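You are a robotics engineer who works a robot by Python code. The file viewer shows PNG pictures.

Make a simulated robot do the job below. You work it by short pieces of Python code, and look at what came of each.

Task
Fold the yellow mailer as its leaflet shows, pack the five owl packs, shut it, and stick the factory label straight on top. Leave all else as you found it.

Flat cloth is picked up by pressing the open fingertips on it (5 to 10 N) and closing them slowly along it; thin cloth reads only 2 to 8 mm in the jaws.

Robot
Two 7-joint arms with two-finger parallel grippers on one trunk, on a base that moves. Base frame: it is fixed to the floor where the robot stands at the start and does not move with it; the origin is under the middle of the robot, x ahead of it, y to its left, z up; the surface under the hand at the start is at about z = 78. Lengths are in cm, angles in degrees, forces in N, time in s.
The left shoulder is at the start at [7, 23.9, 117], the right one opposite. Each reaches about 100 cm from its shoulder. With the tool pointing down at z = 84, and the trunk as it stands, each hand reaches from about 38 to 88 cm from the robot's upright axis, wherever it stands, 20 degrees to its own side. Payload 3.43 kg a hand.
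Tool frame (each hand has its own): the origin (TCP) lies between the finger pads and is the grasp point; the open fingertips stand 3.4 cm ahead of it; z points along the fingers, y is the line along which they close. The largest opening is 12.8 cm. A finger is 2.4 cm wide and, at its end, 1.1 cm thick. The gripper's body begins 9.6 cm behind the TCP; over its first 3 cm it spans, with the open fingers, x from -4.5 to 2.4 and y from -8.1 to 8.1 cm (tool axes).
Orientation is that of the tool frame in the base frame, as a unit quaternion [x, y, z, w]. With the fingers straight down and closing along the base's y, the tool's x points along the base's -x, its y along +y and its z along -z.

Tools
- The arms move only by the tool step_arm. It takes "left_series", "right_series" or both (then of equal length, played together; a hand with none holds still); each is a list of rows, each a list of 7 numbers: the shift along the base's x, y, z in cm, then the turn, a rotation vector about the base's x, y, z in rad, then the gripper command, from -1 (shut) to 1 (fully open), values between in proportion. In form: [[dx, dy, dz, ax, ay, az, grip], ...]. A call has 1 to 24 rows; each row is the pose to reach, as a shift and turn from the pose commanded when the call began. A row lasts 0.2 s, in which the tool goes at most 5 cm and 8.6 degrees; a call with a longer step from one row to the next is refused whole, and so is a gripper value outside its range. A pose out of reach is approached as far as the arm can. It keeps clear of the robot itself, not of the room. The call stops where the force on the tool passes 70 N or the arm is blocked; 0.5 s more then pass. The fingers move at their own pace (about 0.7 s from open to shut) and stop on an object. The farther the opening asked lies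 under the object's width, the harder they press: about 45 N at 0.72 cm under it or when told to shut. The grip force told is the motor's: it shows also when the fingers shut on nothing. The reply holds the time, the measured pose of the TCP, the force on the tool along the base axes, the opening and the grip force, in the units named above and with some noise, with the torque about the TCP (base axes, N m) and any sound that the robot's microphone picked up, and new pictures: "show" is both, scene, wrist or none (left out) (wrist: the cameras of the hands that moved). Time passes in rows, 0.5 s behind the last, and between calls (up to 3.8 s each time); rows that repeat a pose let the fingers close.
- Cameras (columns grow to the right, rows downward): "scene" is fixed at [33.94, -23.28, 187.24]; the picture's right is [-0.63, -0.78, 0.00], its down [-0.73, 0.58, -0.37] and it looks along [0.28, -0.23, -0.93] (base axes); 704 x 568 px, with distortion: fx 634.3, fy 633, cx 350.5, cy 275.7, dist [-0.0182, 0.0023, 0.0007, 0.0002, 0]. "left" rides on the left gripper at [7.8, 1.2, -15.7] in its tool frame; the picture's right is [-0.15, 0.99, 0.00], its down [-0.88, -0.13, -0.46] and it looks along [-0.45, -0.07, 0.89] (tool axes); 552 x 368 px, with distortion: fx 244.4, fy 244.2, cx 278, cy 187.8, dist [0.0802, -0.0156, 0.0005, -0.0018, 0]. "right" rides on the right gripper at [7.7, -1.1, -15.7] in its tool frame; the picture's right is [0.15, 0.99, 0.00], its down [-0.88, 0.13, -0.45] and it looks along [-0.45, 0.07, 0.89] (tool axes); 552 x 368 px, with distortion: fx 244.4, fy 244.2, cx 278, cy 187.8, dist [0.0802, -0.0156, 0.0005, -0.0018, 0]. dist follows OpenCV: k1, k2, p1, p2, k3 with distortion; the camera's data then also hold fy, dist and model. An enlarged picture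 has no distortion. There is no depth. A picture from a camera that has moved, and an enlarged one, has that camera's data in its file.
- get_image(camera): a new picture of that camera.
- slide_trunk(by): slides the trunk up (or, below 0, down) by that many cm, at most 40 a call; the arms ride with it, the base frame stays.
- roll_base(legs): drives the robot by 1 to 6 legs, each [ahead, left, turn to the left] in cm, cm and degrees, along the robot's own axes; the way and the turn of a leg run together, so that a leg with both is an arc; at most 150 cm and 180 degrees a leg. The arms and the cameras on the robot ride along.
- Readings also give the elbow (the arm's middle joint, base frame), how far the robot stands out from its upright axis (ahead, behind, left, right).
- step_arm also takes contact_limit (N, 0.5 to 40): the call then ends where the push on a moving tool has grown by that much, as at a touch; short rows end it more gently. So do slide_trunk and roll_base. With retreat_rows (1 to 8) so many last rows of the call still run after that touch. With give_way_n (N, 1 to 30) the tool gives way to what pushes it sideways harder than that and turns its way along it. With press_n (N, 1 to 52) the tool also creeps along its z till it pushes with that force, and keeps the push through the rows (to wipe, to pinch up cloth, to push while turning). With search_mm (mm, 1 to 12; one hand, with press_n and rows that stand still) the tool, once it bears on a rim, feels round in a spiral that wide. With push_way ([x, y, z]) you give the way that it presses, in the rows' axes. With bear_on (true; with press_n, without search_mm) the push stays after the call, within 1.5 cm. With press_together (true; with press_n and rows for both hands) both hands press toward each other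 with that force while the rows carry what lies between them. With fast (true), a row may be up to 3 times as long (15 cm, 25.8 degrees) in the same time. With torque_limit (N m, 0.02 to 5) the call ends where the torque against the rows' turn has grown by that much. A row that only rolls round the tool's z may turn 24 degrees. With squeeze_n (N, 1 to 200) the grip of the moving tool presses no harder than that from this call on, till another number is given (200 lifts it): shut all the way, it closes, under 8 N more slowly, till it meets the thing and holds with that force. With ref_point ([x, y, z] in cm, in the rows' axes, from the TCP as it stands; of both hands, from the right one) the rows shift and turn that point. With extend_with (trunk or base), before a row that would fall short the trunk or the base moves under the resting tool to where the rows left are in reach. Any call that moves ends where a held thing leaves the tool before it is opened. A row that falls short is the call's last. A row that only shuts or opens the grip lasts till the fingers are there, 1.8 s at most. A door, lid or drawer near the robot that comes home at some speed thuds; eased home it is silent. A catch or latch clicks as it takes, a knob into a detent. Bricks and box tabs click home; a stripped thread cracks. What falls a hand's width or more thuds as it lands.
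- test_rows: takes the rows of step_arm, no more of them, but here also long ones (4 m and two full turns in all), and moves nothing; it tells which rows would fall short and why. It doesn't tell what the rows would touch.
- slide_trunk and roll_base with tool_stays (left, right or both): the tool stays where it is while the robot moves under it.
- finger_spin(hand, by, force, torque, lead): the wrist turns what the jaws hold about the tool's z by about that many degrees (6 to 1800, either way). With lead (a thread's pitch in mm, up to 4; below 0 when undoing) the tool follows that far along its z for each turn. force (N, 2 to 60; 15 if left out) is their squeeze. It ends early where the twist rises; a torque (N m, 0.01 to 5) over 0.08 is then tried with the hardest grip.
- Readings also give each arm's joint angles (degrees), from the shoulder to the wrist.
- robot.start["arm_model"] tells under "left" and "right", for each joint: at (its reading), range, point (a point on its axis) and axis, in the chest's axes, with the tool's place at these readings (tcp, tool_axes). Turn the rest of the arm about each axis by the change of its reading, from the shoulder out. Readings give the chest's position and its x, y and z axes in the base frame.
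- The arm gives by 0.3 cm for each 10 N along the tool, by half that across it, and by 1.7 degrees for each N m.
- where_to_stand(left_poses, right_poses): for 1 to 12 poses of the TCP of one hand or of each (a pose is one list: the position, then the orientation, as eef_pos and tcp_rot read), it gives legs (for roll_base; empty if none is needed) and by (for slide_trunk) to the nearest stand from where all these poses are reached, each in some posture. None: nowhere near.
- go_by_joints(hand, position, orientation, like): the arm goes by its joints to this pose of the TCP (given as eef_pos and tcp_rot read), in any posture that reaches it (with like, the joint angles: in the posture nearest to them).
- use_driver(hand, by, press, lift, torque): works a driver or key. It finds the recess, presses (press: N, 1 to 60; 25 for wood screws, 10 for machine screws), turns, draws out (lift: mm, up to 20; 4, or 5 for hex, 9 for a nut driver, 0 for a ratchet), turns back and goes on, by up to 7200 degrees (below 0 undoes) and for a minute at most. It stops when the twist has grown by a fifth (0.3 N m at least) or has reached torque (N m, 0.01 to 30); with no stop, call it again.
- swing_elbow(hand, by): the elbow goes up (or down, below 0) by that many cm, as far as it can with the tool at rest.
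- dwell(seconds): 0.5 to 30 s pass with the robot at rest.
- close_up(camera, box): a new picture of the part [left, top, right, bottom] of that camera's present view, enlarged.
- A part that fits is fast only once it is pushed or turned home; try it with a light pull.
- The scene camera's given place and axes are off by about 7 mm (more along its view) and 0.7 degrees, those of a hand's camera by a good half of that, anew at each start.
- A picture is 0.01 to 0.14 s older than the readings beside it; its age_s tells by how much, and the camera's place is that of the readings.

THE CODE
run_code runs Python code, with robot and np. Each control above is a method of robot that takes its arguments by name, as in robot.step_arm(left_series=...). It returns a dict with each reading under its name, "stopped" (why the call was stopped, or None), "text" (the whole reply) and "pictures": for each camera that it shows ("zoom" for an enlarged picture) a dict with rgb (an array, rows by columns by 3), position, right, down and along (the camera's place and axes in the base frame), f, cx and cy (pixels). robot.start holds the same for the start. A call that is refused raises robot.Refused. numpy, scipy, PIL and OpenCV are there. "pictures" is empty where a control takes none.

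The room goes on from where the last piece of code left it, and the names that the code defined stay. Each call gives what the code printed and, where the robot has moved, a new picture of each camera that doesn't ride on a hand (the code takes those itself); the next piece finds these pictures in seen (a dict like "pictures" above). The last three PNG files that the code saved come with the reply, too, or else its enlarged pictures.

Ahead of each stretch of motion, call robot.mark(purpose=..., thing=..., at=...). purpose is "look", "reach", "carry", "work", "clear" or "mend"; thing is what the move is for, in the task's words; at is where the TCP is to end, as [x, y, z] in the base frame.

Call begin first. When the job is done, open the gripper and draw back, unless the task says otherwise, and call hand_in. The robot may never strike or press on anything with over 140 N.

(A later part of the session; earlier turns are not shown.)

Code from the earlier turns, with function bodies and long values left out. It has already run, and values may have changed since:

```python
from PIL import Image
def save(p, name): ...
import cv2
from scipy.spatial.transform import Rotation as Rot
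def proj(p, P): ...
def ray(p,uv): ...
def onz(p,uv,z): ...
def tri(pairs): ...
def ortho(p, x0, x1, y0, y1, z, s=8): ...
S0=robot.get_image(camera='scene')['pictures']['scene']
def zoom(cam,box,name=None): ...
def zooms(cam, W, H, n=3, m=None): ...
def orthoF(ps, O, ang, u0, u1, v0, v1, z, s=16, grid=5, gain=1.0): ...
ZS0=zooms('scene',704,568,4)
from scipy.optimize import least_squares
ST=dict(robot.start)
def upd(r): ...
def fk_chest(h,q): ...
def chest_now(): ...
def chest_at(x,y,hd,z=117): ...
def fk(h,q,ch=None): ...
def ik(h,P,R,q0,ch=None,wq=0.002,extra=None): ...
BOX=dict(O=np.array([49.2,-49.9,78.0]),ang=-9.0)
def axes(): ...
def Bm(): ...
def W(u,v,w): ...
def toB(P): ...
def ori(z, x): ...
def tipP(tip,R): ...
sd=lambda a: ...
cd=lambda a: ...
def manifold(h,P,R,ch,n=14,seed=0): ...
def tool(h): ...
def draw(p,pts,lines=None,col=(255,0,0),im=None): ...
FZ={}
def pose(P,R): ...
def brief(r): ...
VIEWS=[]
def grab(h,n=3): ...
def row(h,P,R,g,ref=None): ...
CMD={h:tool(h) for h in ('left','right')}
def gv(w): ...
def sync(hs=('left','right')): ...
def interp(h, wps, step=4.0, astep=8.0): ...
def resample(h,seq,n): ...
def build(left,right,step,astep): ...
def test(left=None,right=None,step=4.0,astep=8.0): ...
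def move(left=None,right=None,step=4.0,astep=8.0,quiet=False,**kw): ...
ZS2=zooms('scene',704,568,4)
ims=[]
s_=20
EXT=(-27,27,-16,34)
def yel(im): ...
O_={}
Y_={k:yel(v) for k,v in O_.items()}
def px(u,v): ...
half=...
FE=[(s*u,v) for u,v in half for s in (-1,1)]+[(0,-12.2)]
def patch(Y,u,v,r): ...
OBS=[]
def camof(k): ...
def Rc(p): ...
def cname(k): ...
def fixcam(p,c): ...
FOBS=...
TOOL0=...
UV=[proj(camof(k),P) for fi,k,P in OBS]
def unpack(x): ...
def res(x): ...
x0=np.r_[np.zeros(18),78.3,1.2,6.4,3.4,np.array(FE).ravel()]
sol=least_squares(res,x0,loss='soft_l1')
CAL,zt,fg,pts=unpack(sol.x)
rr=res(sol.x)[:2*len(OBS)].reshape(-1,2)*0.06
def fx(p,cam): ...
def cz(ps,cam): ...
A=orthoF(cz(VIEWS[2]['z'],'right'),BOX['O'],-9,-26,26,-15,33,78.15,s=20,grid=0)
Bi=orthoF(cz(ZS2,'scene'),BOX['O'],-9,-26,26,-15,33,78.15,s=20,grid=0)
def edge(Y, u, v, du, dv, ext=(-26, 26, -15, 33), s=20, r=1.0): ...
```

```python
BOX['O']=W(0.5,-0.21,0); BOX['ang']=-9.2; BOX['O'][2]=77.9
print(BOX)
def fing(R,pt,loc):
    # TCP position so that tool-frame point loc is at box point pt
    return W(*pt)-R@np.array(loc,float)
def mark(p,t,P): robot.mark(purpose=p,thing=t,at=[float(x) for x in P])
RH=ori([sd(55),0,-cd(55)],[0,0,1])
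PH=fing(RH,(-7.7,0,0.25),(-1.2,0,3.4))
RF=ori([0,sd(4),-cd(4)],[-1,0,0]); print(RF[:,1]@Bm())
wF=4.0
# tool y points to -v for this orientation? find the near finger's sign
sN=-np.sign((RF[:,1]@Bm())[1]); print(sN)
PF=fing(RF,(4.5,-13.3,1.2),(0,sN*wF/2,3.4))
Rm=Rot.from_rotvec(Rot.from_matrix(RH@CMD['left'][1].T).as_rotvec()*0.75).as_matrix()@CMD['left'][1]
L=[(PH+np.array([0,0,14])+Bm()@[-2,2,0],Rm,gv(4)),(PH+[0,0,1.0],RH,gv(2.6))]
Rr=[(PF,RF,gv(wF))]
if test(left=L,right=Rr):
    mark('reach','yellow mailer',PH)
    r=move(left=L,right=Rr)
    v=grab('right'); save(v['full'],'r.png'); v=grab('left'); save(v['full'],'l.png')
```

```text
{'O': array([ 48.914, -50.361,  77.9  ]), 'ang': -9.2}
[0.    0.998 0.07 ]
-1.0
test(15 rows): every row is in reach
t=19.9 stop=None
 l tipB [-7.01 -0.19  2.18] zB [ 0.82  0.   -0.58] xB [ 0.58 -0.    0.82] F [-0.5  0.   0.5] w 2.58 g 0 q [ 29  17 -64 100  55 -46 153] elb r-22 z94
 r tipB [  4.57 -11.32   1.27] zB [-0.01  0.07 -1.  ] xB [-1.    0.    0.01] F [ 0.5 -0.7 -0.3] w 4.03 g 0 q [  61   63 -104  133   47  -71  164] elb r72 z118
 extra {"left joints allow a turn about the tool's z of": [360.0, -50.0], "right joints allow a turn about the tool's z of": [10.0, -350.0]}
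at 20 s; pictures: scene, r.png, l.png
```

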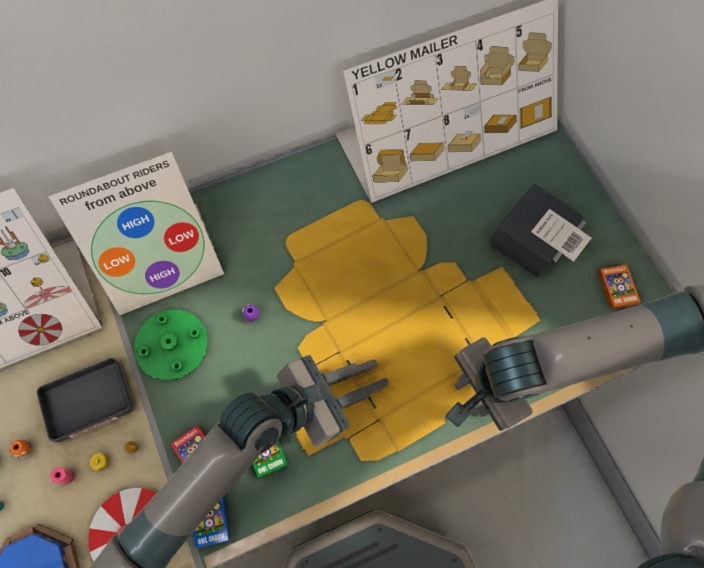

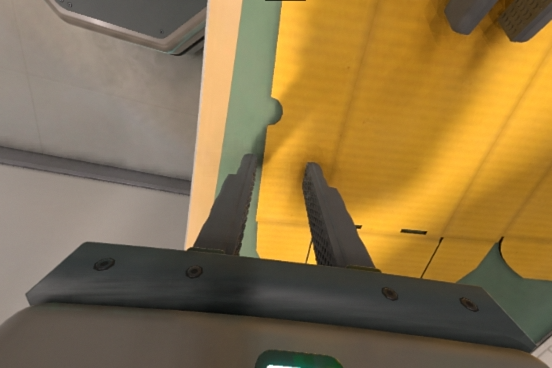

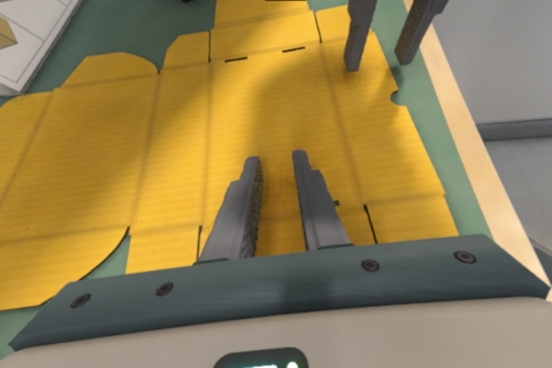

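```python
ANG=dict(F=0,B=0,lid=0,tuck=0,dL=0,dR=0,eFL=0,eFR=0,eBL=0,eBR=0,sL=0,sR=0,tL=0,tR=0,iL=0,iR=0)
HZ=0.13
def hinge(p,ax,a):
    R=Rot.from_rotvec(np.radians(a)*np.array(ax,float)).as_matrix(); p=np.array([p[0],p[1],HZ]); T=np.eye(4); T[:3,:3]=R; T[:3,3]=p-R@p; return T
def frames(A):
    T={'base':np.eye(4)}
    T['F']=hinge((0,-6.65),(-1,0,0),A['F']); T['B']=hinge((0,6.65),(1,0,0),A['B'])
    T['lid']=T['B']@hinge((0,12.95),(1,0,0),A['lid']); T['tuck']=T['lid']@hinge((0,25.9),(1,0,0),A['tuck'])
    for s,c in((-1,'L'),(1,'R')):
        ax=(0,-s,0)
        T['d'+c]=T['lid']@hinge((s*9.75,0),ax,A['d'+c]); T['eF'+c]=T['F']@hinge((s*10.53,0),ax,A['eF'+c]); T['eB'+c]=T['B']@hinge((s*10.53,0),ax,A['eB'+c])
        T['s'+c]=hinge((s*10.85,0),ax,A['s'+c]); T['t'+c]=T['s'+c]@hinge((s*17.2,0),ax,A['t'+c]); T['i'+c]=T['t'+c]@hinge((s*17.85,0),ax,A['i'+c])
    return T
POLY={'base':[(-10.85,-6.65),(10.85,-6.65),(10.85,6.65),(-10.85,6.65)],
'F':[(-10.53,-6.65),(-10.53,-12.97),(-1.05,-12.97),(-.7,-12.2),(0,-11.92),(.7,-12.2),(1.05,-12.97),(10.53,-12.97),(10.53,-6.65)],
'B':[(-10.53,6.65),(-10.53,12.95),(10.53,12.95),(10.53,6.65)],'lid':[(-9.75,12.95),(-9.75,25.9),(9.75,25.9),(9.75,12.95)],
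'tuck':[(-9.27,25.9),(-9.27,29.3),(-8.6,30.9),(-7,31.6),(7,31.6),(8.6,30.9),(9.27,29.3),(9.27,25.9)]}
for s,c in((-1,'L'),(1,'R')):
    m=lambda L:[(s*a,b) for a,b in L]
    POLY['d'+c]=m([(9.75,13.25),(10.7,13.45),(12,14.3),(13.5,16.1),(15.07,18.7),(15.07,23.35),(9.75,25.3)])
    e=[(10.53,7.0),(16.4,7.0),(16.77,7.4),(16.77,11.15),(14.25,12.5),(10.53,12.75)]
    POLY['eB'+c]=m(e); POLY['eF'+c]=m([(a,-b) for a,b in e])
    POLY['s'+c]=m([(10.85,-6.8),(17.2,-6.8),(17.2,6.8),(10.85,6.8)]); POLY['t'+c]=m([(17.2,-6.4),(17.85,-6.4),(17.85,6.4),(17.2,6.4)])
    POLY['i'+c]=m([(17.85,-6.4),(23.95,-6.12),(23.95,-4.8),(24.25,-4.7),(24.25,-2.4),(23.95,-2.3),(23.95,2.3),(24.25,2.4),(24.25,4.7),(23.95,4.8),(23.95,6.12),(17.85,6.4)])
def mp(name,a,b,A=None,w=HZ):
    return (frames(A or ANG)[name]@np.array([a,b,w,1]))[:3]
def overlay(p,A=None,names=None,scale=2,hands=()):
    im=cv2.resize(np.asarray(p['rgb']).astype(np.uint8),None,fx=scale,fy=scale,interpolation=cv2.INTER_CUBIC); T=frames(A or ANG)
    def seg(a,b,col):
        X=a+(b-a)*np.linspace(0,1,8)[:,None]; d=X-p['position']; z=d@p['along']
        ok=(z>2)&(np.linalg.norm(d,axis=1)<1.8*z)
        uv=(proj(p,X)+.5)*scale-.5
        for i in range(7):
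            if ok[i] and ok[i+1]: cv2.line(im,tuple((uv[i]*16).round().astype(int).tolist()),tuple((uv[i+1]*16).round().astype(int).tolist()),col,1,cv2.LINE_AA,4)
    for n in (names or POLY):
        pts=[W(*(T[n]@np.array([a,b,HZ,1]))[:3]) for a,b in POLY[n]]
        for i in range(len(pts)): seg(pts[i],pts[(i+1)%len(pts)],(255,0,60))
    return im
def cam(c,box=None):
    return fx(robot.get_image(camera=c)['pictures'][c] if box is None else zoom(c,box),c)
def look(c,box=None,name=None,A=None,names=None,scale=2,ov=True):
    p=cam(c,box); im=overlay(p,A,names,scale) if ov else cv2.resize(np.asarray(p['rgb']).astype(np.uint8),None,fx=scale,fy=scale,interpolation=cv2.INTER_CUBIC)
    Image.fromarray(im).save(name or c+'_ov.png'); return p
mark('work','yellow mailer',PH)
r=move(left=[(CMD['left'][0]-[0,0,0.7],None,None,3)],press_n=18,push_way=[0,0,-1],bear_on=True)
print(r['text'])
look('right',[180,60,400,230]); look('left')
```

```text
t=21.0 stop=None
 l tipB [-6.67 -0.07  1.37] zB [ 0.83  0.01 -0.55] xB [ 0.55 -0.01  0.83] F [-0.8 -1.2 28.7] w 2.58 g 0 q [ 28  17 -64  98  58 -43 149] elb r-22 z94
 r tipB [  4.44 -11.44   1.26] zB [ 0.    0.07 -1.  ] xB [-1.  0.  0.] F [-0.7 -0.5  0.1] w 4.03 g 0 q [  61   63 -104  133   47  -70  163] elb r72 z118
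 extra {'left_still pressing with': 18, "left joints allow a turn about the tool's z of": [360.0, -50.0]}
clock: 21.0
left_eef_pos: [50.35, -40.96, 81.14]
left_tcp_rot: [-0.569, 0.672, -0.31, -0.358]
left_contact_force: [-1.1, 1.0, 28.7]
left_still pressing with: 18
left_moment: [-0.6, 0.28, 0.0]
left_gripper_width: 2.58
left_grip_force: 0.3
left_joint angles: [28.0, 17.2, -63.9, 97.7, 58.0, -42.9, 148.7]
left_elbow: [44.89, 11.3, 93.88]
right_eef_pos: [36.67, -52.88, 82.55]
right_tcp_rot: [0.762, 0.647, 0.023, 0.027]
right_contact_force: [-0.4, 0.8, 0.1]
right_moment: [-0.02, -0.01, -0.02]
right_gripper_width: 4.03
right_grip_force: 0.1
right_joint angles: [60.8, 63.0, -104.1, 132.9, 47.3, -70.4, 163.4]
right_elbow: [18.67, -79.34, 118.49]
left joints allow a turn about the tool's z of: [360.0, -50.0]
trunk travel left (down, up): [-78.2, 15.8]
robot x, y, heading: [8.92, -13.98, -15.2]
stands out: [52.6, 29.9, 41.4, 68.0]
chest position: [9.27, -13.91, 130.37]
chest axes: [[0.9651, -0.262, -0.0007], [0.262, 0.9651, 0.0004], [0.0005, -0.0006, 1.0]]
at 21 s; pictures: scene, right_ov.png, left_ov.png
```

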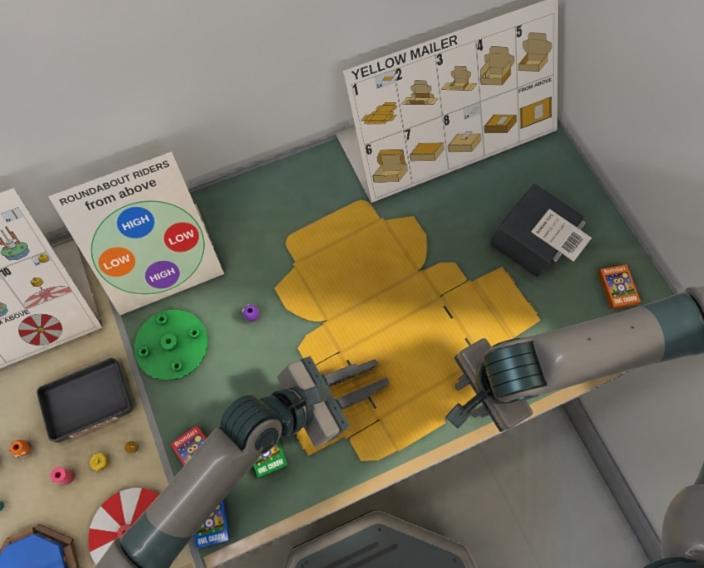

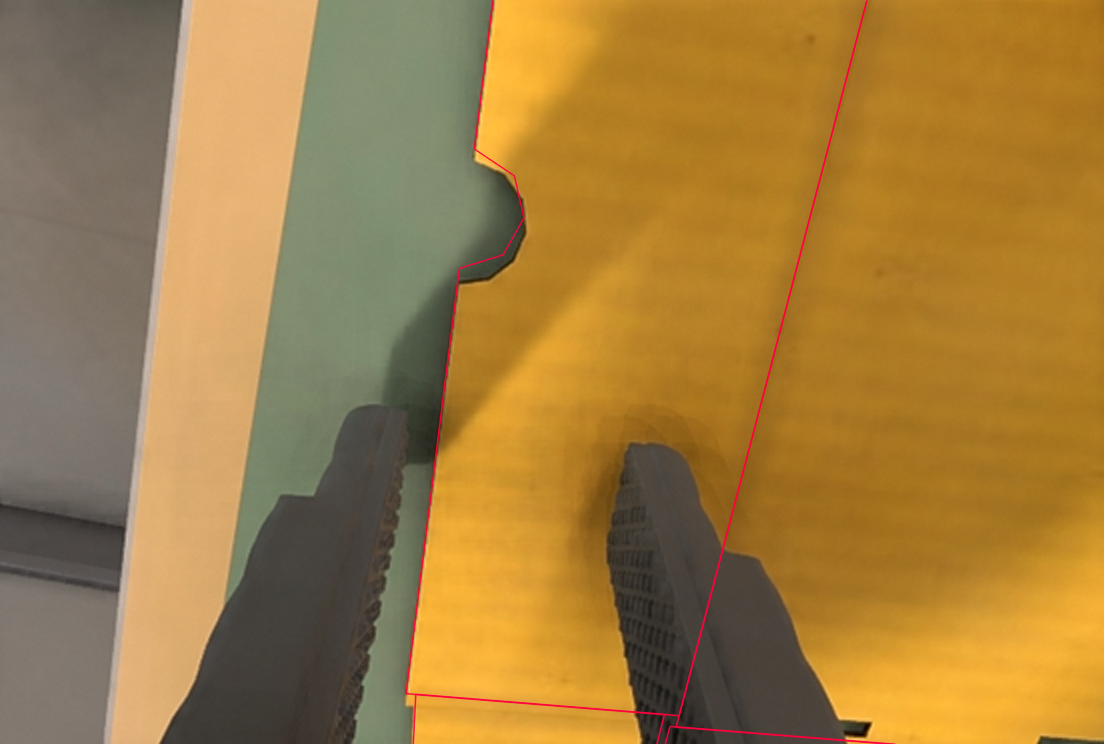

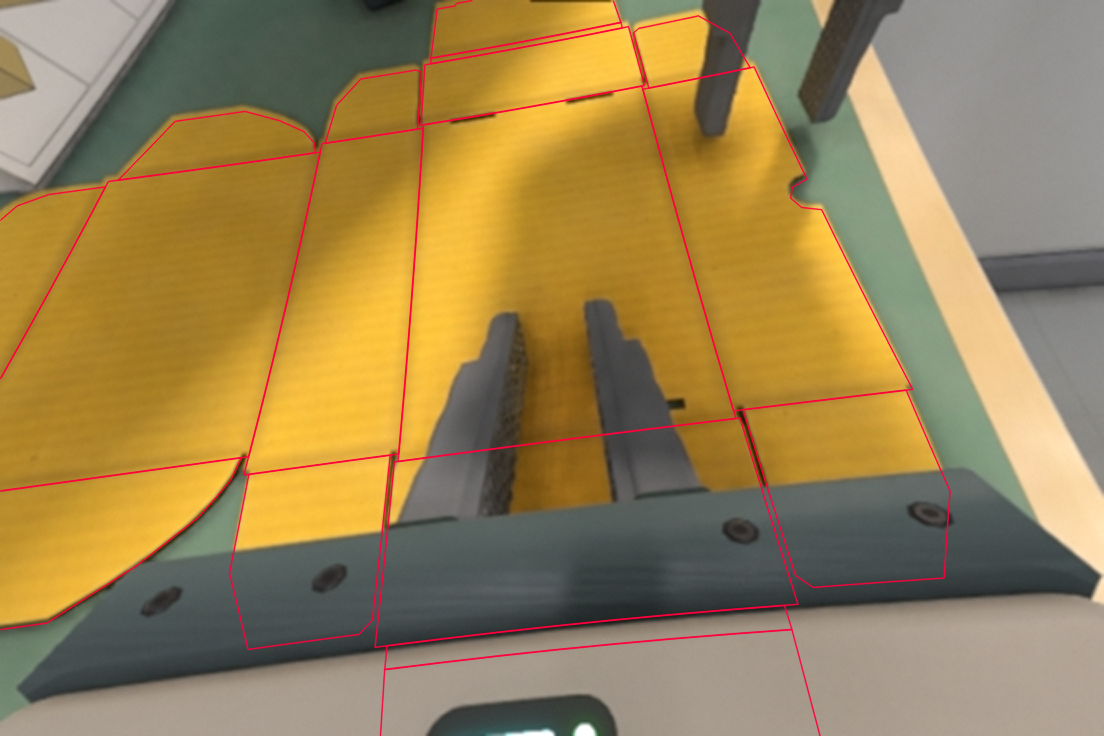

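```python
def where(h,loc):
    P,R=tool(h); return toB(P+R@np.array(loc,float))
def Fb(h): return np.array(ST[h+'_contact_force'])@Bm()
locN=(0,-wF/2,3.4)
P=fing(RF,(4.5,-13.1,0.45),locN); P2=fing(RF,(4.5,-13.1,-0.3),locN)
mark('reach','front wall of the mailer',P2)
r=move(right=[(P,RF,None,1),(P2,RF,None,6)],contact_limit=4)
print(where('right',locN))
look('right',[210,110,330,190])
```

```text
t=22.9 stop=stopped in row 6 (right hand): the force on the tool changed by as much as was asked; the commanded pose now lies on the row's line, as far along as the tool got
 l tipB [-6.75 -0.04  1.37] zB [ 0.83  0.   -0.56] xB [ 0.56 -0.    0.83] F [-0.3  0.5 16.2] w 2.58 g 0 q [ 28  17 -64  98  57 -44 150] elb r-22 z94
 r tipB [  4.6  -11.2    0.33] zB [-0.    0.07 -1.  ] xB [-1.  0.  0.] F [ 0.9 -0.6  0.5] w 4.03 g 0 q [  60   63 -104  132   47  -70  163] elb r72 z118
 extra {'left_still pressing with': 18, "right joints allow a turn about the tool's z of": [10.0, -350.0], 'stopped in row 6 (right hand)': "the force on the tool changed by as much as was asked; the commanded pose now lies on the row's line, as far along as the tool got"}
[  4.593 -13.2     0.192]
at 23 s; pictures: scene, right_ov.png
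```

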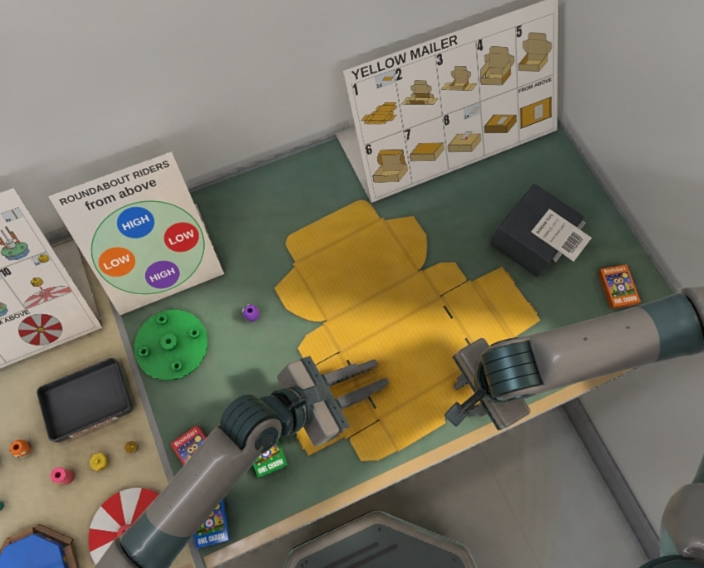

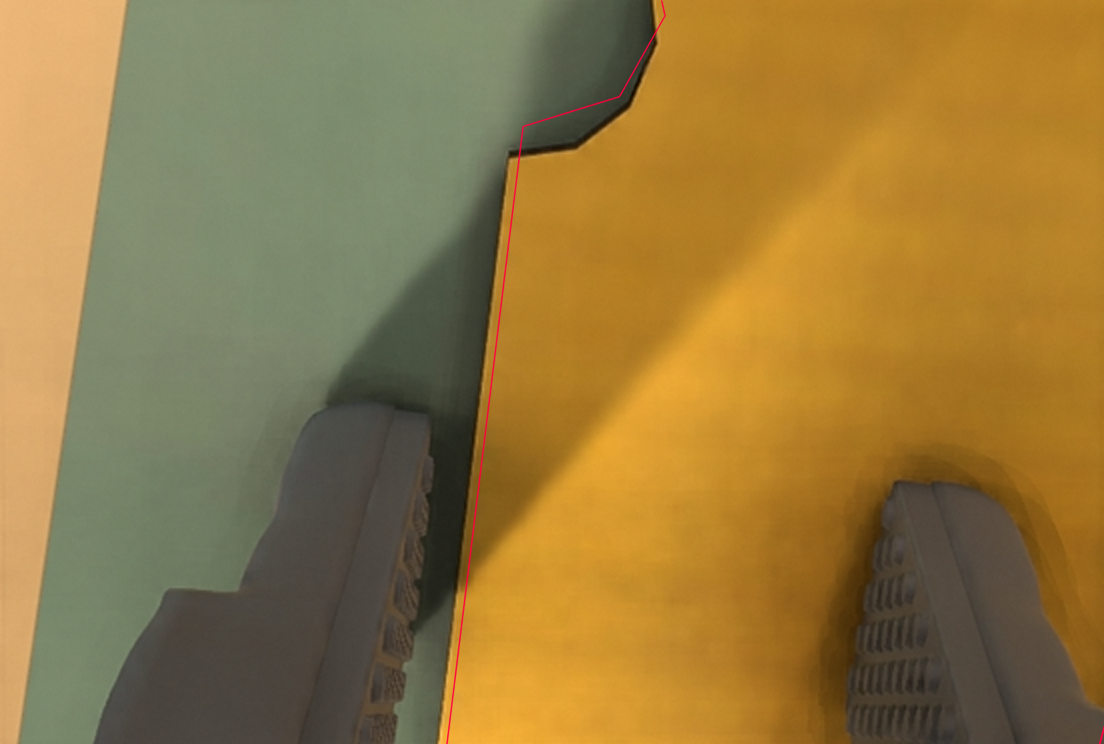

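```python
p=cam('right',[210,110,330,190]); P,R=tool('right'); w=ST['right_gripper_width']
pts=[P+R@np.array(a) for a in [(1.18,-w/2,3.4),(-1.18,-w/2,3.4),(1.18,w/2,3.4),(-1.18,w/2,3.4)]]
print(proj(p,np.array(pts))*2, [toB(x) for x in pts])
im=overlay(p)
for a in proj(p,np.array(pts)): cv2.circle(im,(int(a[0]*2),int(a[1]*2)),3,(0,255,255),-1)
Image.fromarray(im).save('a.png')
print(toB(p['position']))
```

```text
[[462.041 391.568]
 [433.094 632.424]
 [909.847 454.641]
 [859.189 689.43 ]] [array([  3.413, -13.212,   0.194]), array([  5.773, -13.217,   0.188]), array([ 3.423, -9.191,  0.468]), array([ 5.783, -9.197,  0.461])]
[ -3.051 -13.998  19.336]
at 23 s; pictures: a.png
```

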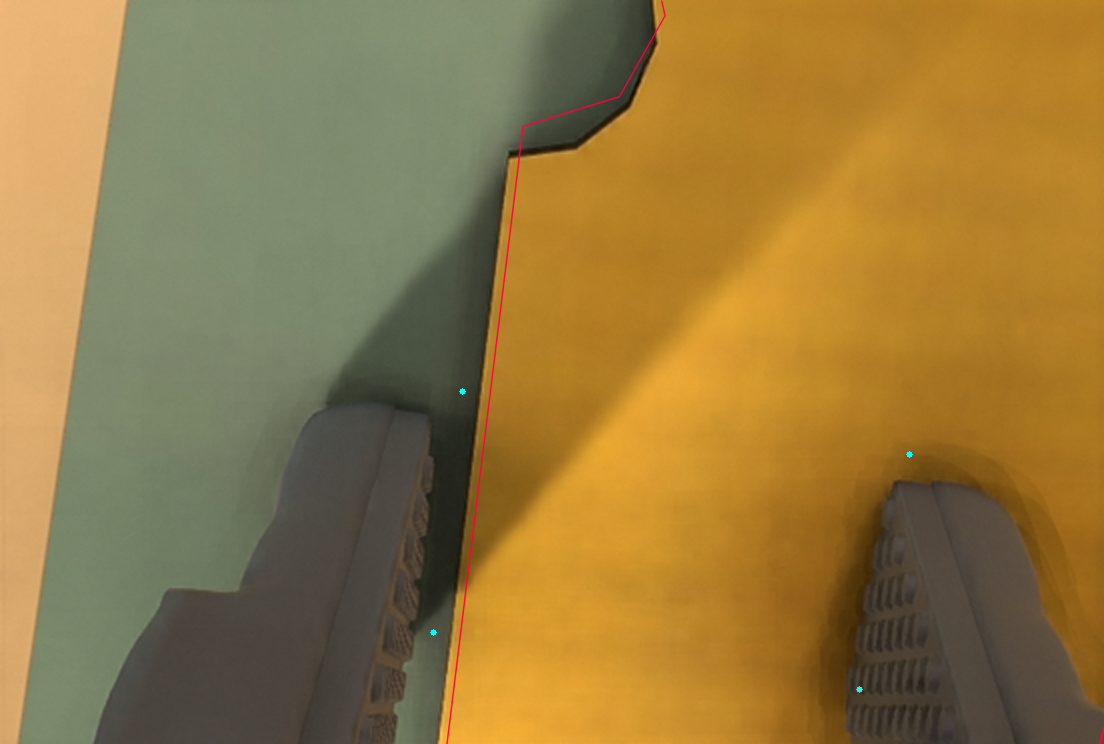

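```python
for v in VIEWS:
    p=v['full']; print(v['cam'],(p['position']-v['P'])@v['R'], np.array(p['along'])@v['R'], np.array(p['right'])@v['R'])
for i in range(3):
    p=robot.get_image(camera='right')['pictures']['right']; P,R=tool('right'); print((p['position']-P)@R,np.array(p['along'])@R,np.array(p['right'])@R)
p=zoom('right',[210,110,330,190]);print((p['position']-P)@R,np.array(p['along'])@R,np.array(p['right'])@R,p['f'],p['cx'],p['cy'])
```

```text
right [  7.779  -1.059 -15.408] [-0.449  0.066  0.891] [0.146 0.989 0.001]
left [  7.753   0.976 -15.593] [-0.452 -0.066  0.89 ] [-0.144  0.989 -0.   ]
right [  7.82   -1.227 -15.635] [-0.449  0.065  0.891] [0.145 0.989 0.001]
left [  7.814   1.046 -15.752] [-0.451 -0.065  0.89 ] [-0.145  0.989 -0.001]
right [  7.851  -1.213 -15.594] [-0.451  0.065  0.89 ] [0.147 0.989 0.002]
right [  7.703  -1.192 -15.518] [-0.45   0.067  0.89 ] [ 0.146  0.989 -0.   ]
left [  7.765   0.929 -15.541] [-0.451 -0.068  0.89 ] [-0.149  0.989  0.   ]
right [  7.848  -1.168 -15.692] [-0.453  0.068  0.889] [ 0.145  0.989 -0.002]
left [  7.754   1.28  -15.547] [-0.451 -0.066  0.89 ] [-0.145  0.989 -0.001]
[  7.624  -1.216 -15.568] [-0.452  0.066  0.89 ] [0.147 0.989 0.001]
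[  7.624  -1.216 -15.568] [-0.452  0.066  0.89 ] [0.147 0.989 0.001]
[  7.624  -1.216 -15.568] [-0.452  0.066  0.89 ] [0.147 0.989 0.001]
[  7.624  -1.216 -15.568] [-0.452  0.066  0.89 ] [0.147 0.989 0.001] 1130.3 312.0 359.7
at 23 s; pictures: 203_zoom.png
```

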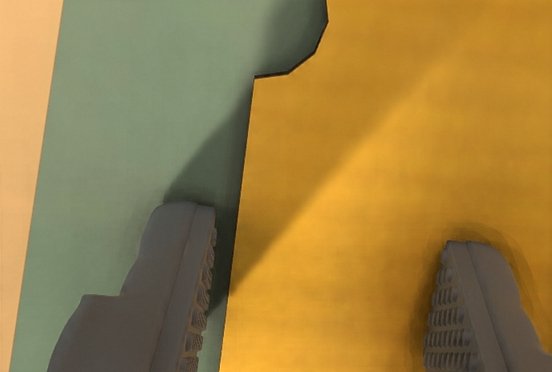

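```python
MNT={'right':(np.array([7.74,-1.14,-15.66]),np.array([0.1465,0.989,0.0]),np.array([-0.451,0.0665,0.890])),'left':(np.array([7.77,1.15,-15.66]),np.array([-0.1465,0.989,0.0]),np.array([-0.451,-0.0665,0.890]))}
def tool_from(p,h):
    o,rt,al=MNT[h]; M=Rc(dict(right=rt,down=np.cross(al,rt),along=al)); R=Rc(p)@M.T
    return np.asarray(p['position'])-R@o,R
def tool2(h): return tool_from(robot.get_image(camera=h)['pictures'][h],h)
# matching for the two near views, in the old frame
BOXn=dict(BOX); BOX=dict(O=np.array([49.2,-49.9,78.0]),ang=-9.0)
for k in (7,8):
    O_[k]=orthoF(VIEWS[k]['z'],BOX['O'],-9,*EXT,78.3,s=s_,grid=0); Y_[k]=yel(O_[k])
    for fi,(u,v) in enumerate(FE):
        refk=2 if not (u>5 and 0<v<28) else 6
        T=patch(Y_[refk],u,v,1.9); I=patch(Y_[k],u,v,3.6)
        m=cv2.matchTemplate(I,T,cv2.TM_SQDIFF); mn,_,(x,y),_=cv2.minMaxLoc(m); e=mn/T.size
        if 0<x<m.shape[1]-1 and 0<y<m.shape[0]-1 and e<0.012 and T.std()>0.1 and e<0.3*T.var():
            OBS.append((fi,k,W(u+(x-(m.shape[1]-1)/2)/s_,v-(y-(m.shape[0]-1)/2)/s_,0.3)))
UV=[proj(camof(k),P) for fi,k,P in OBS]
TOOL0={h:tool_from(FZ[h,1],h) for h in ('left','right')}
sol=least_squares(res,x0,loss='cauchy'); CAL,zt,fg,pts=unpack(sol.x)
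print(CAL,zt,fg); rr=res(sol.x)[:2*len(OBS)].reshape(-1,2)*0.06
for k in Y_: 
    m=[i for i,o in enumerate(OBS) if o[1]==k]; print(k,len(m),np.median(rr[m],0),np.median(abs(rr[m]),0))
print(res(sol.x)[2*len(OBS):2*len(OBS)+16]*0.06)
BOX=BOXn
for nm,Z,c in (('right',VIEWS[2]['z'],'right'),('scene',ZS2,'scene')):
    Y=yel(orthoF(cz(Z,c),BOX['O'],BOX['ang'],-26,26,-15,33,zt,s=20,grid=0))
    print(nm,'F edge',np.array([edge(Y,u,-12.9,0,-1) for u in(-9,-4,4,9)]),'tuck',np.array([edge(Y,u,31.5,0,1) for u in(-6,0,6)]),'ears',np.array([edge(Y,s*16.7,-9,s,0) for s in(-1,1)]),'inner',np.array([edge(Y,s*23.9,0,s,0) for s in(-1,1)]),'tuck sides',np.array([edge(Y,s*9.15,27.5,s,0) for s in(-1,1)]))
P,R=tool2('right'); print(toB(P+R@np.array(locN)))
P,R=tool2('left'); print(toB(P+R@np.array([-1.2,0,3.4])))
```

```text
{'scene': array([0.583, 0.289, 0.128, 0.635, 0.307, 0.229]), 'left': array([-0.025,  0.225,  0.155,  0.137,  0.177,  0.085]), 'right': array([-0.265, -0.077, -0.072,  0.467, -0.056,  0.121])} 78.10040709273137 [1.166 6.397 3.151]
0 14 [-0.029  0.016] [0.029 0.025]
1 8 [0.059 0.023] [0.059 0.023]
2 20 [ 0.024 -0.015] [0.024 0.031]
3 12 [-0.094 -0.006] [0.094 0.009]
4 6 [0.007 0.024] [0.017 0.024]
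5 10 [-0.004 -0.001] [0.008 0.018]
6 13 [ 0.004 -0.001] [0.01  0.014]
s0 13 [ 0.007 -0.003] [0.007 0.009]
s2 16 [-0.006  0.001] [0.011 0.008]
7 4 [-0.19  -0.058] [0.19  0.058]
8 11 [-0.004  0.   ] [0.017 0.038]
[-0.019 -0.014  0.019  0.006 -0.007  0.006  0.016 -0.026  0.041 -0.009  0.032 -0.01   0.121 -0.022  0.106  0.018]
right F edge [-12.95 -12.95 -12.95 -12.95] tuck [31.55 31.5  31.48] ears [-16.75  16.77] inner [-23.92  23.92] tuck sides [-9.2   9.35]
scene F edge [-12.95 -12.95 -13.   -13.  ] tuck [31.58 31.55 31.52] ears [-16.75  16.68] inner [-23.85  22.9 ] tuck sides [-9.22  9.3 ]
[  4.721 -13.278   0.1  ]
[-7.301 -0.038  0.321]
at 23 s; pictures: none, as the robot has not moved
```

```python
BOX['O'][2]=78.0
def sync(hs=('left','right')):
    for h in hs: CMD[h]=tool2(h)
def where(h,loc):
    P,R=tool2(h); return toB(P+R@np.array(loc,float))
def dB(u,v,w): return Bm()@np.array([u,v,w],float)
sync(['right'])
mark('work','front wall of the mailer',CMD['right'][0]+dB(0,0.6,0))
r=move(right=[(CMD['right'][0]+dB(0,0.55,-0.03),None,None,4),(None,None,None,2)])
print(where('right',locN))
look('right',[210,110,330,190])
```

```text
t=24.1 stop=None
 l tipB [-6.72 -0.1   1.27] zB [ 0.83  0.   -0.56] xB [ 0.56 -0.01  0.83] F [-0.6  0.4 17.9] w 2.58 g 0 q [ 28  17 -64  98  57 -44 149] elb r-22 z94
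 r tipB [  4.5  -10.76   0.13] zB [-0.    0.06 -1.  ] xB [-1.  0.  0.] F [-0.5 -3.3  3.8] w 4.08 g 2 q [  60   62 -104  131   48  -70  162] elb r72 z118
 extra {'left_mean force': [0.48, 0.35, 18.43], 'left_still pressing with': 18, 'right_mean force': [-3.65, -0.18, 2.44], "right joints allow a turn about the tool's z of": [10.0, -350.0]}
[  4.679 -12.838   0.047]
at 24 s; pictures: scene, right_ov.png
```

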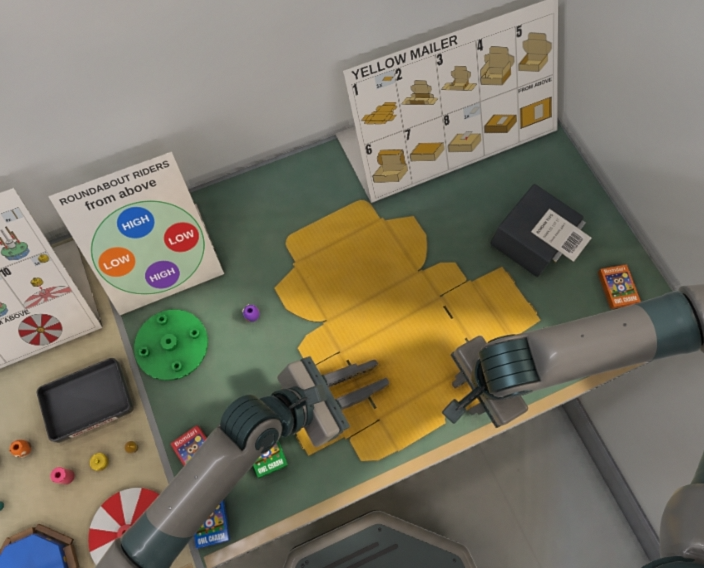

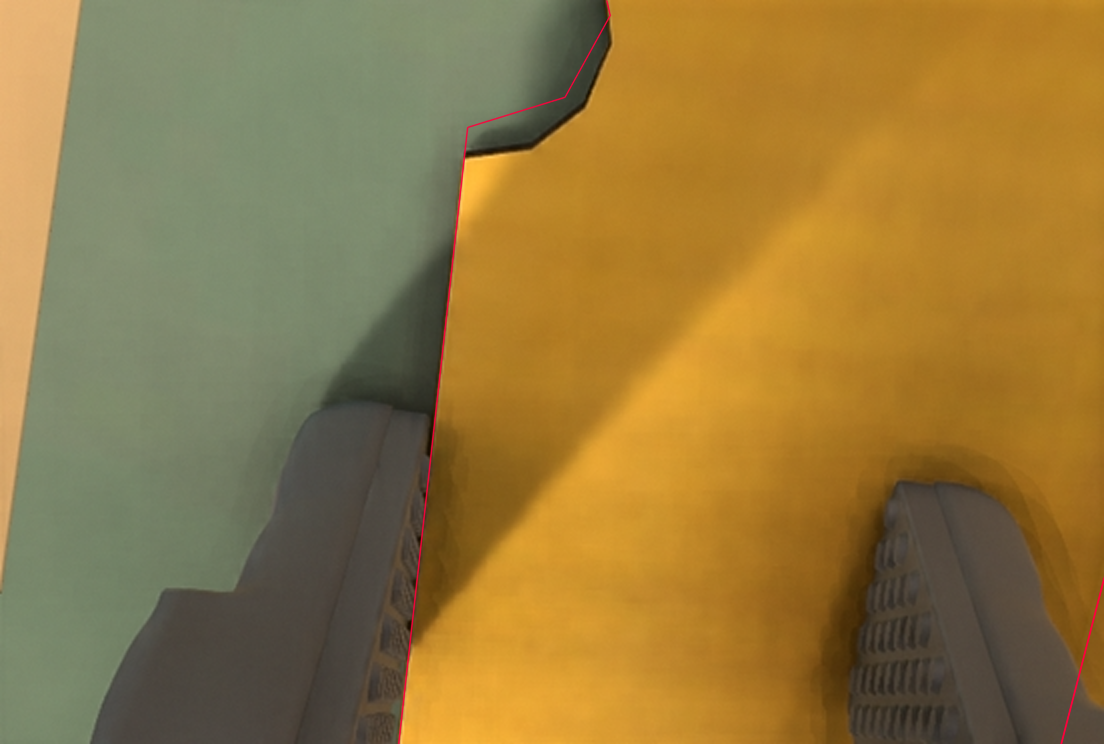

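```python
P0=CMD['right'][0].copy(); Lf=6.3
def arcF(th,extra): 
    return P0+dB(0,Lf-(Lf-extra)*cd(th),(Lf-extra)*sd(th))
wps=[(arcF(0,0.2),None,None,2)]+[(arcF(t,0.25),None,None,1) for t in (2,5,10,15,20,25,30,35)]+[(None,None,None,2)]
mark('work','front wall of the mailer',wps[-2][0])
r=move(right=wps)
print(where('right',locN))
A=dict(ANG,F=35)
look('right',[160,60,400,220],A=A); look('left',A=A)
```

```text
t=26.9 stop=None
 l tipB [-6.74 -0.05  1.27] zB [ 0.83  0.   -0.56] xB [ 0.56 -0.01  0.83] F [ 0.9  0.2 18.4] w 2.58 g 0 q [ 28  17 -64  98  57 -44 149] elb r-22 z94
 r tipB [ 4.34 -9.2   3.73] zB [-0.    0.07 -1.  ] xB [-1.  0.  0.] F [-0.1  1.1  0.1] w 4.02 g 0 q [  64   63 -101  133   53  -73  161] elb r72 z119
 extra {'left_mean force': [0.3, -0.26, 18.55], 'left_still pressing with': 18, 'right_mean force': [0.13, -0.13, 0.18], "right joints allow a turn about the tool's z of": [10.0, -350.0]}
[  4.578 -11.193   3.514]
at 27 s; pictures: scene, right_ov.png, left_ov.png
```

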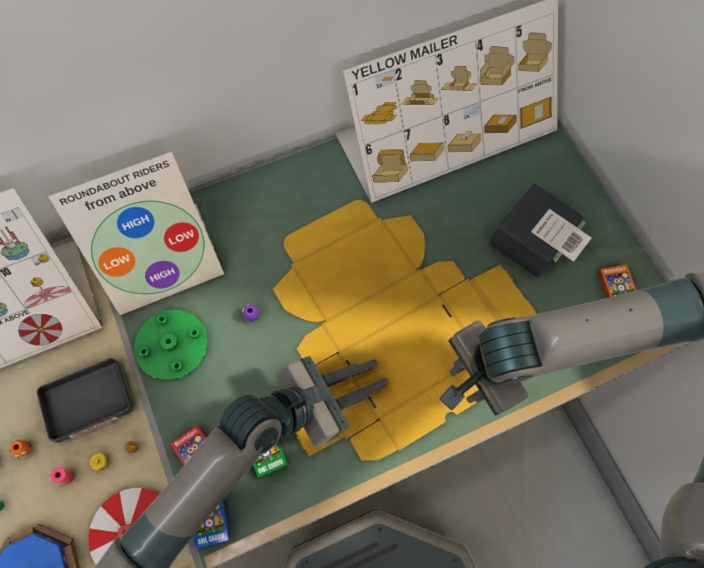

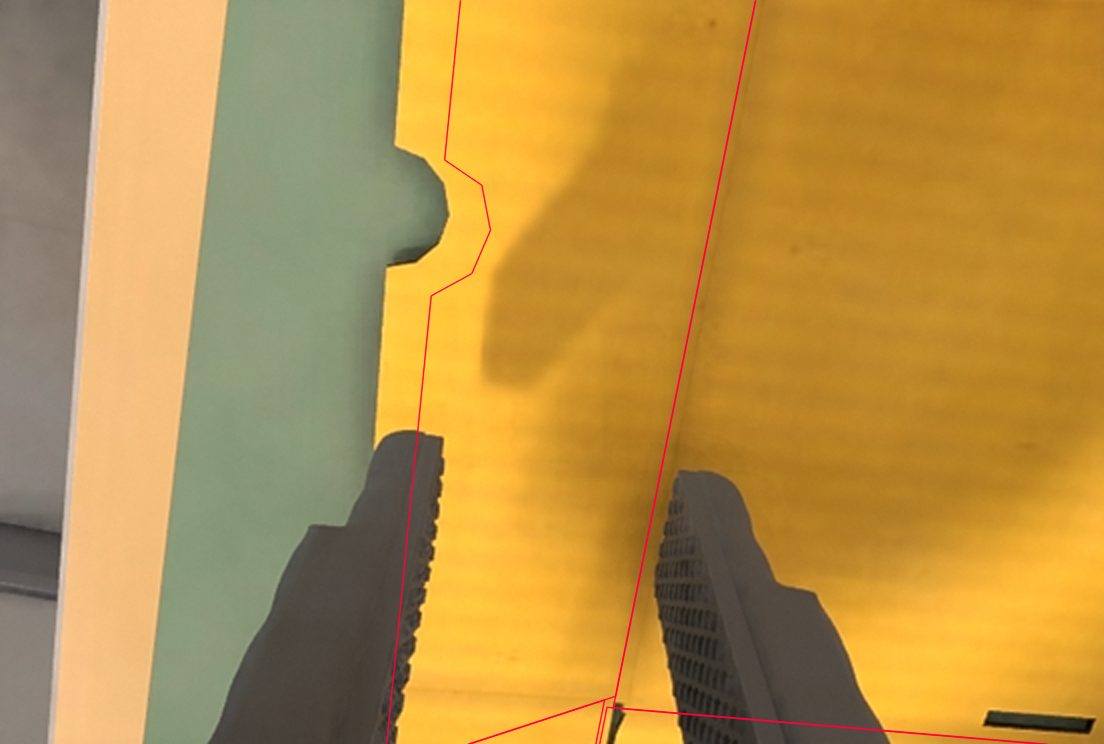

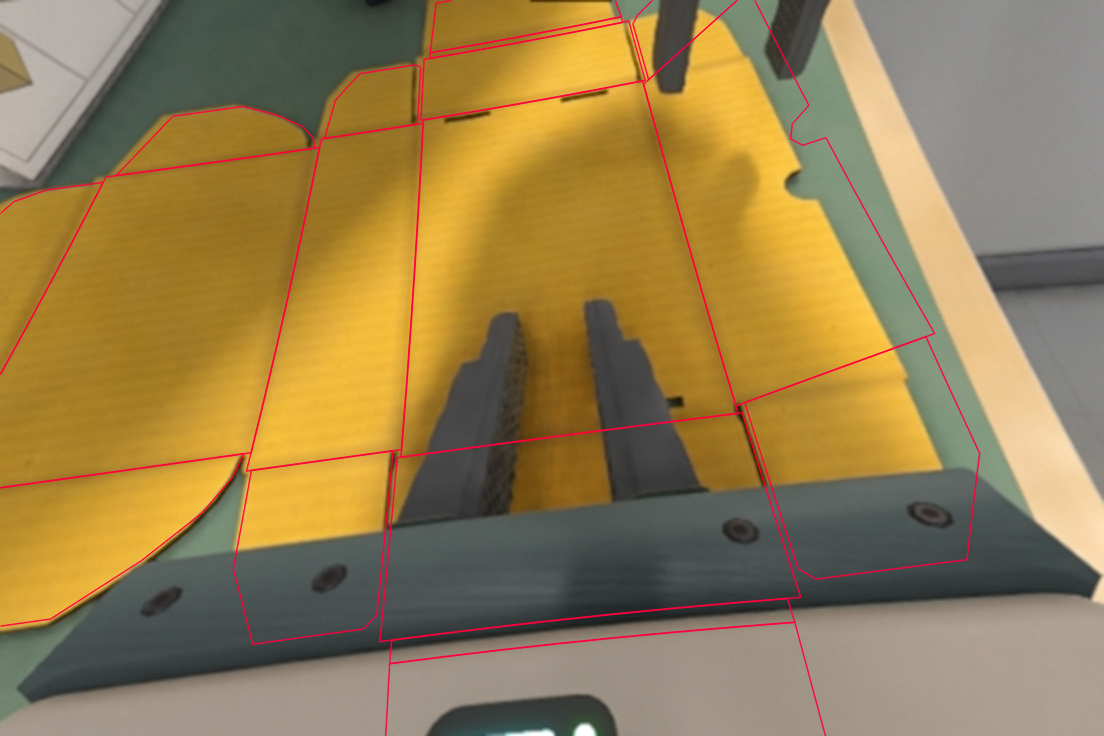

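```python
from scipy import ndimage as ndi
def hsvm(rgb):
    h=cv2.cvtColor(np.asarray(rgb).astype(np.uint8),cv2.COLOR_RGB2HSV).astype(int)
    Y=(h[...,0]>=12)&(h[...,0]<=30)&(h[...,1]>140)&(h[...,2]>60)
    G=(h[...,0]>40)&(h[...,0]<95)&(h[...,1]>25)&(h[...,1]<150)&(h[...,2]>35)
    return Y,G
FREE={}
def free_edges():
    E=[]
    for n,pl in POLY.items():
        if n=='base': continue
        for i in range(len(pl)-1):
            a,b=np.array(pl[i]),np.array(pl[i+1]); L=np.linalg.norm(b-a)
            if n[0] in 'st' and n!='tuck' and i==1: continue
            if n in('B','lid'): continue
            if n=='F' and i in(0,len(pl)-2): continue
            k=max(1,int(L/0.6))
            for j in range(k): E.append((n,a+(b-a)*(j+.5)/k,(b-a)/L))
    return E
EDG=free_edges()
def fit(ps,free=(),pose=True,rad=(1.0,0.5,0.25),A=None,only=None,apply=True,wtop=0.2):
    A=dict(A or ANG); O0=BOX['O'].copy(); a0=BOX['ang']; B0=Bm()
    E=[e for e in EDG if only is None or e[0] in only]
    def world(x):
        AA=dict(A); 
        for i,n in enumerate(free): AA[n]=x[3+i]
        T=frames(AA); a=np.radians(a0+x[2]); M=np.array([[np.sin(a),np.cos(a),0],[-np.cos(a),np.sin(a),0],[0,0,1]]); O=O0+B0@np.array([x[0],x[1],0])
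        P=np.array([(T[n]@np.array([p[0],p[1],wtop,1]))[:3] for n,p,d in E])@M.T+O
        D=np.array([T[n][:3,:3]@np.array([d[0],d[1],0]) for n,p,d in E])@M.T
        return P,D,O,AA
    x=np.r_[0,0,0,[A[n] for n in free]].astype(float); x00=x.copy(); pre=[]
    for p in ps:
        Y,G=hsvm(p['rgb']); bd=Y&~ndi.binary_erosion(Y,border_value=1)&ndi.binary_dilation(G,iterations=3)
        if bd.sum()<10: pre.append(None); continue
        sdf=np.where(Y,-(ndi.distance_transform_edt(Y)-.5),ndi.distance_transform_edt(~Y)-.5)
        pre.append((ndi.distance_transform_edt(~bd),ndi.gaussian_filter(sdf,0.8)))
    for rd in rad:
        P,D,_,_=world(x); cons=[]
        for p,pr in zip(ps,pre):
            if pr is None: continue
            z=(P-p['position'])@p['along']; uv=proj(p,P); t=proj(p,P+0.1*D)-uv; t/=np.linalg.norm(t,axis=1,keepdims=True)+1e-9; nrm=np.stack([-t[:,1],t[:,0]],1)
            H,Wd=pr[0].shape; idx=[];tg=[];nn=[];sc=[]
            for i in np.where((z>3)&(np.linalg.norm(P-p['position'],axis=1)<1.8*z)&(uv[:,0]>3)&(uv[:,0]<Wd-4)&(uv[:,1]>3)&(uv[:,1]<H-4))[0]:
                k=p['f']/z[i]; s=np.linspace(-rd*k,rd*k,41); q=uv[i]+s[:,None]*nrm[i]
                sv=ndi.map_coordinates(pr[1],[q[:,1],q[:,0]],order=1,mode='nearest'); db=ndi.map_coordinates(pr[0],[q[:,1],q[:,0]],order=1,mode='constant',cval=9)
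                c=[j for j in range(40) if sv[j]*sv[j+1]<0 and db[j]<2.5 and abs(sv[j+1]-sv[j])>0.7*(s[1]-s[0])]
                if not c: continue
                j=min(c,key=lambda j:abs(s[j])); ss=s[j]+(s[1]-s[0])*sv[j]/(sv[j]-sv[j+1])
                idx.append(i); tg.append(uv[i]+ss*nrm[i]); nn.append(nrm[i]); sc.append(1/k)
            if idx: cons.append((p,np.array(idx),np.array(tg),np.array(nn),np.array(sc)))
        def f(x):
            P,_,_,_=world(x)
            return np.concatenate([((proj(p,P[i])-tg)*nn).sum(1)*sc for p,i,tg,nn,sc in cons]+[(x-x00)[:3]*(0.01 if pose else 100),(x-x00)[3:]*0.001])
        x=least_squares(f,x,loss='cauchy',f_scale=rd/4).x
    _,_,O,AA=world(x); rr=f(x)
    print('fit shift',x[:3].round(2),{n:round(AA[n],1) for n in free},'n',len(rr),'med',np.median(abs(rr)).round(3))
    if apply: BOX['O']=O; BOX['ang']=a0+x[2]; ANG.update(AA)
    return x
def views(cs=('scene','left','right')):
    out=[]
    for c in cs:
        if c=='scene':
            f=cam('scene'); uv=proj(f,W(0,5,0)); 
            for dx in(-1,0):
                for dy in (-1,0):
                    x0=np.clip(uv[0]+dx*160,0,704-160); y0=np.clip(uv[1]+dy*150,0,568-150); out.append(cam('scene',[x0,y0,x0+160,y0+150]))
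        else: out+=cz(zooms(c,552,280,3,2),c)
    return out
ps=views(); fit(ps,free=['F'],rad=(1.0,0.6,0.3,0.2))
look('right',[160,0,400,260]); look('left',[300,0,500,240])
```

```text
fit shift [0.03 0.16 0.7 ] {'F': np.float64(-0.0)} n 425 med 0.056
at 27 s; pictures: right_ov.png, left_ov.png
```

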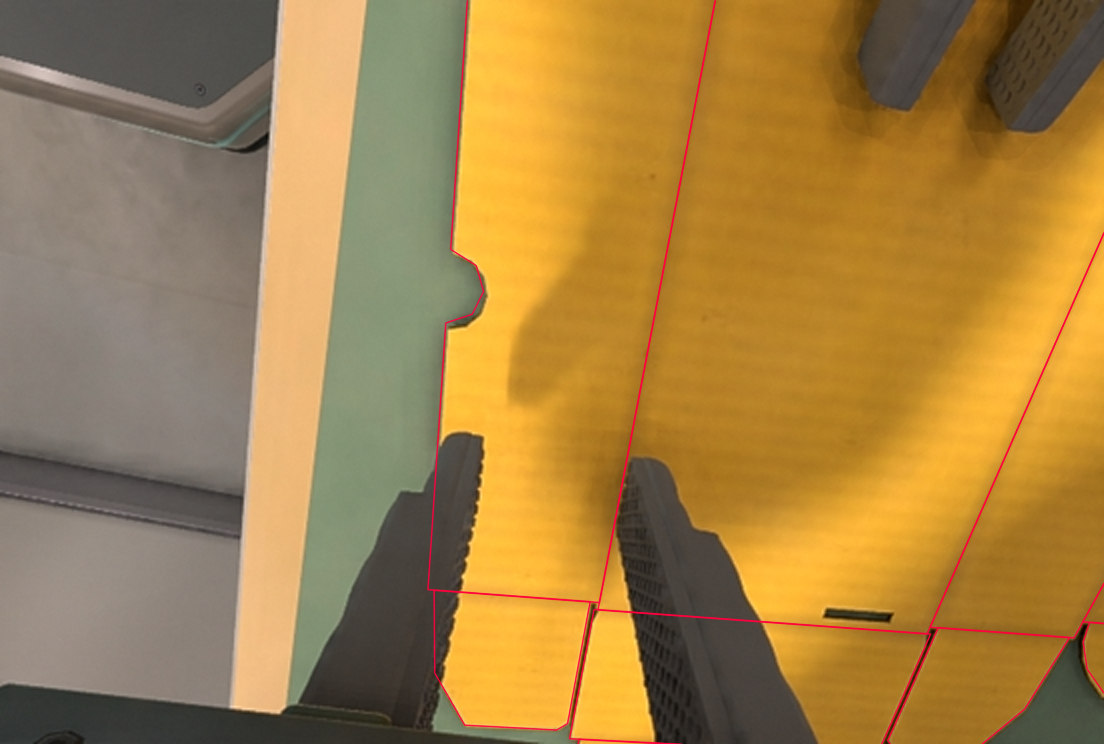

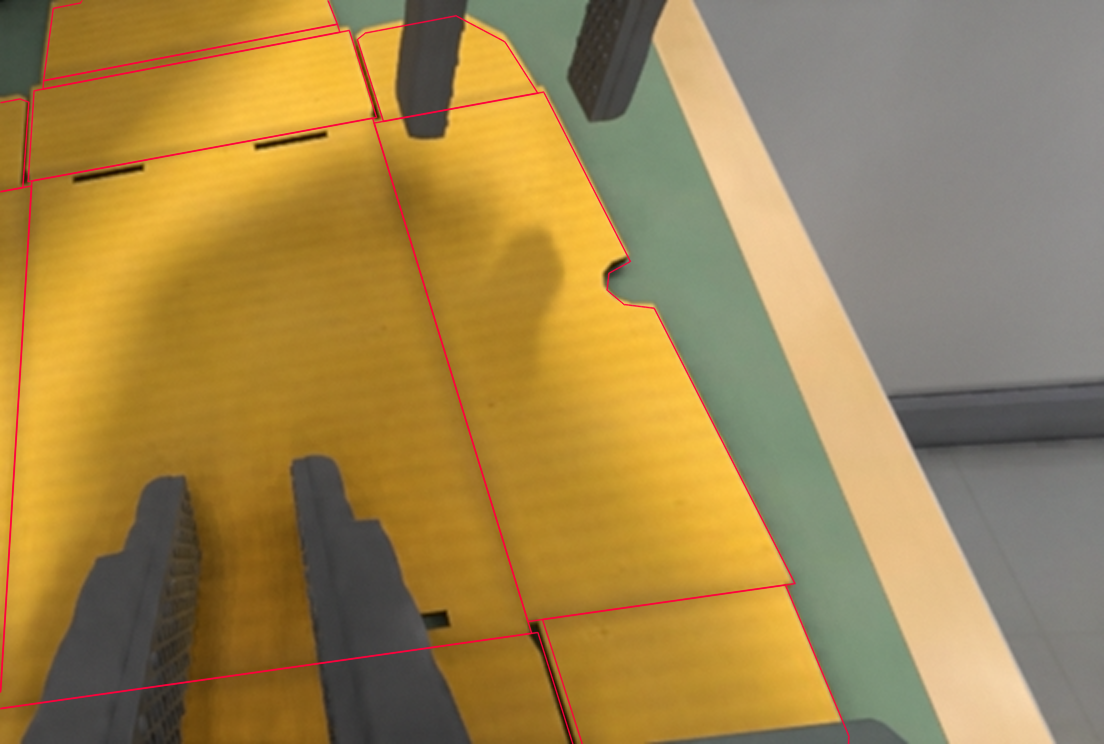

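```python
mark('mend','front wall of the mailer',W(-3,-11,3.5))
r=move(left=[(None,None,None,3)],press_n=32,push_way=[0,0,-1],bear_on=True,quiet=True)
wF=4.0
RF=ori([0,sd(5),-cd(5)],[-1,0,0])
wps=[(fing(RF,(-3.0,-13.15,1.0),locN),RF,None),(fing(RF,(-3.0,-13.1,0.3),locN),RF,None,2),(fing(RF,(-3.0,-13.1,-0.03),locN),RF,None,2)]
if test(right=wps):
    r=move(right=wps); print(where('right',locN))
    look('right',[210,110,330,190])
```

```text
test(7 rows): every row is in reach
t=30.2 stop=None
 l tipB [-6.68 -0.19  1.22] zB [ 0.84 -0.01 -0.54] xB [ 0.54 -0.01  0.84] F [-0.3  1.  30.3] w 2.58 g 0 q [ 28  17 -64  97  59 -42 148] elb r-23 z94
 r tipB [ -3.19 -10.92   0.34] zB [ 0.    0.09 -1.  ] xB [-1.  0. -0.] F [-0.3 -0.6  1.7] w 4.04 g 0 q [ 46  52 -88 134  43 -84 166] elb r67 z110
 extra {'left_still pressing with': 32, "right joints allow a turn about the tool's z of": [50.0, -360.0]}
[ -3.172 -12.917   0.058]
at 30 s; pictures: scene, right_ov.png
```

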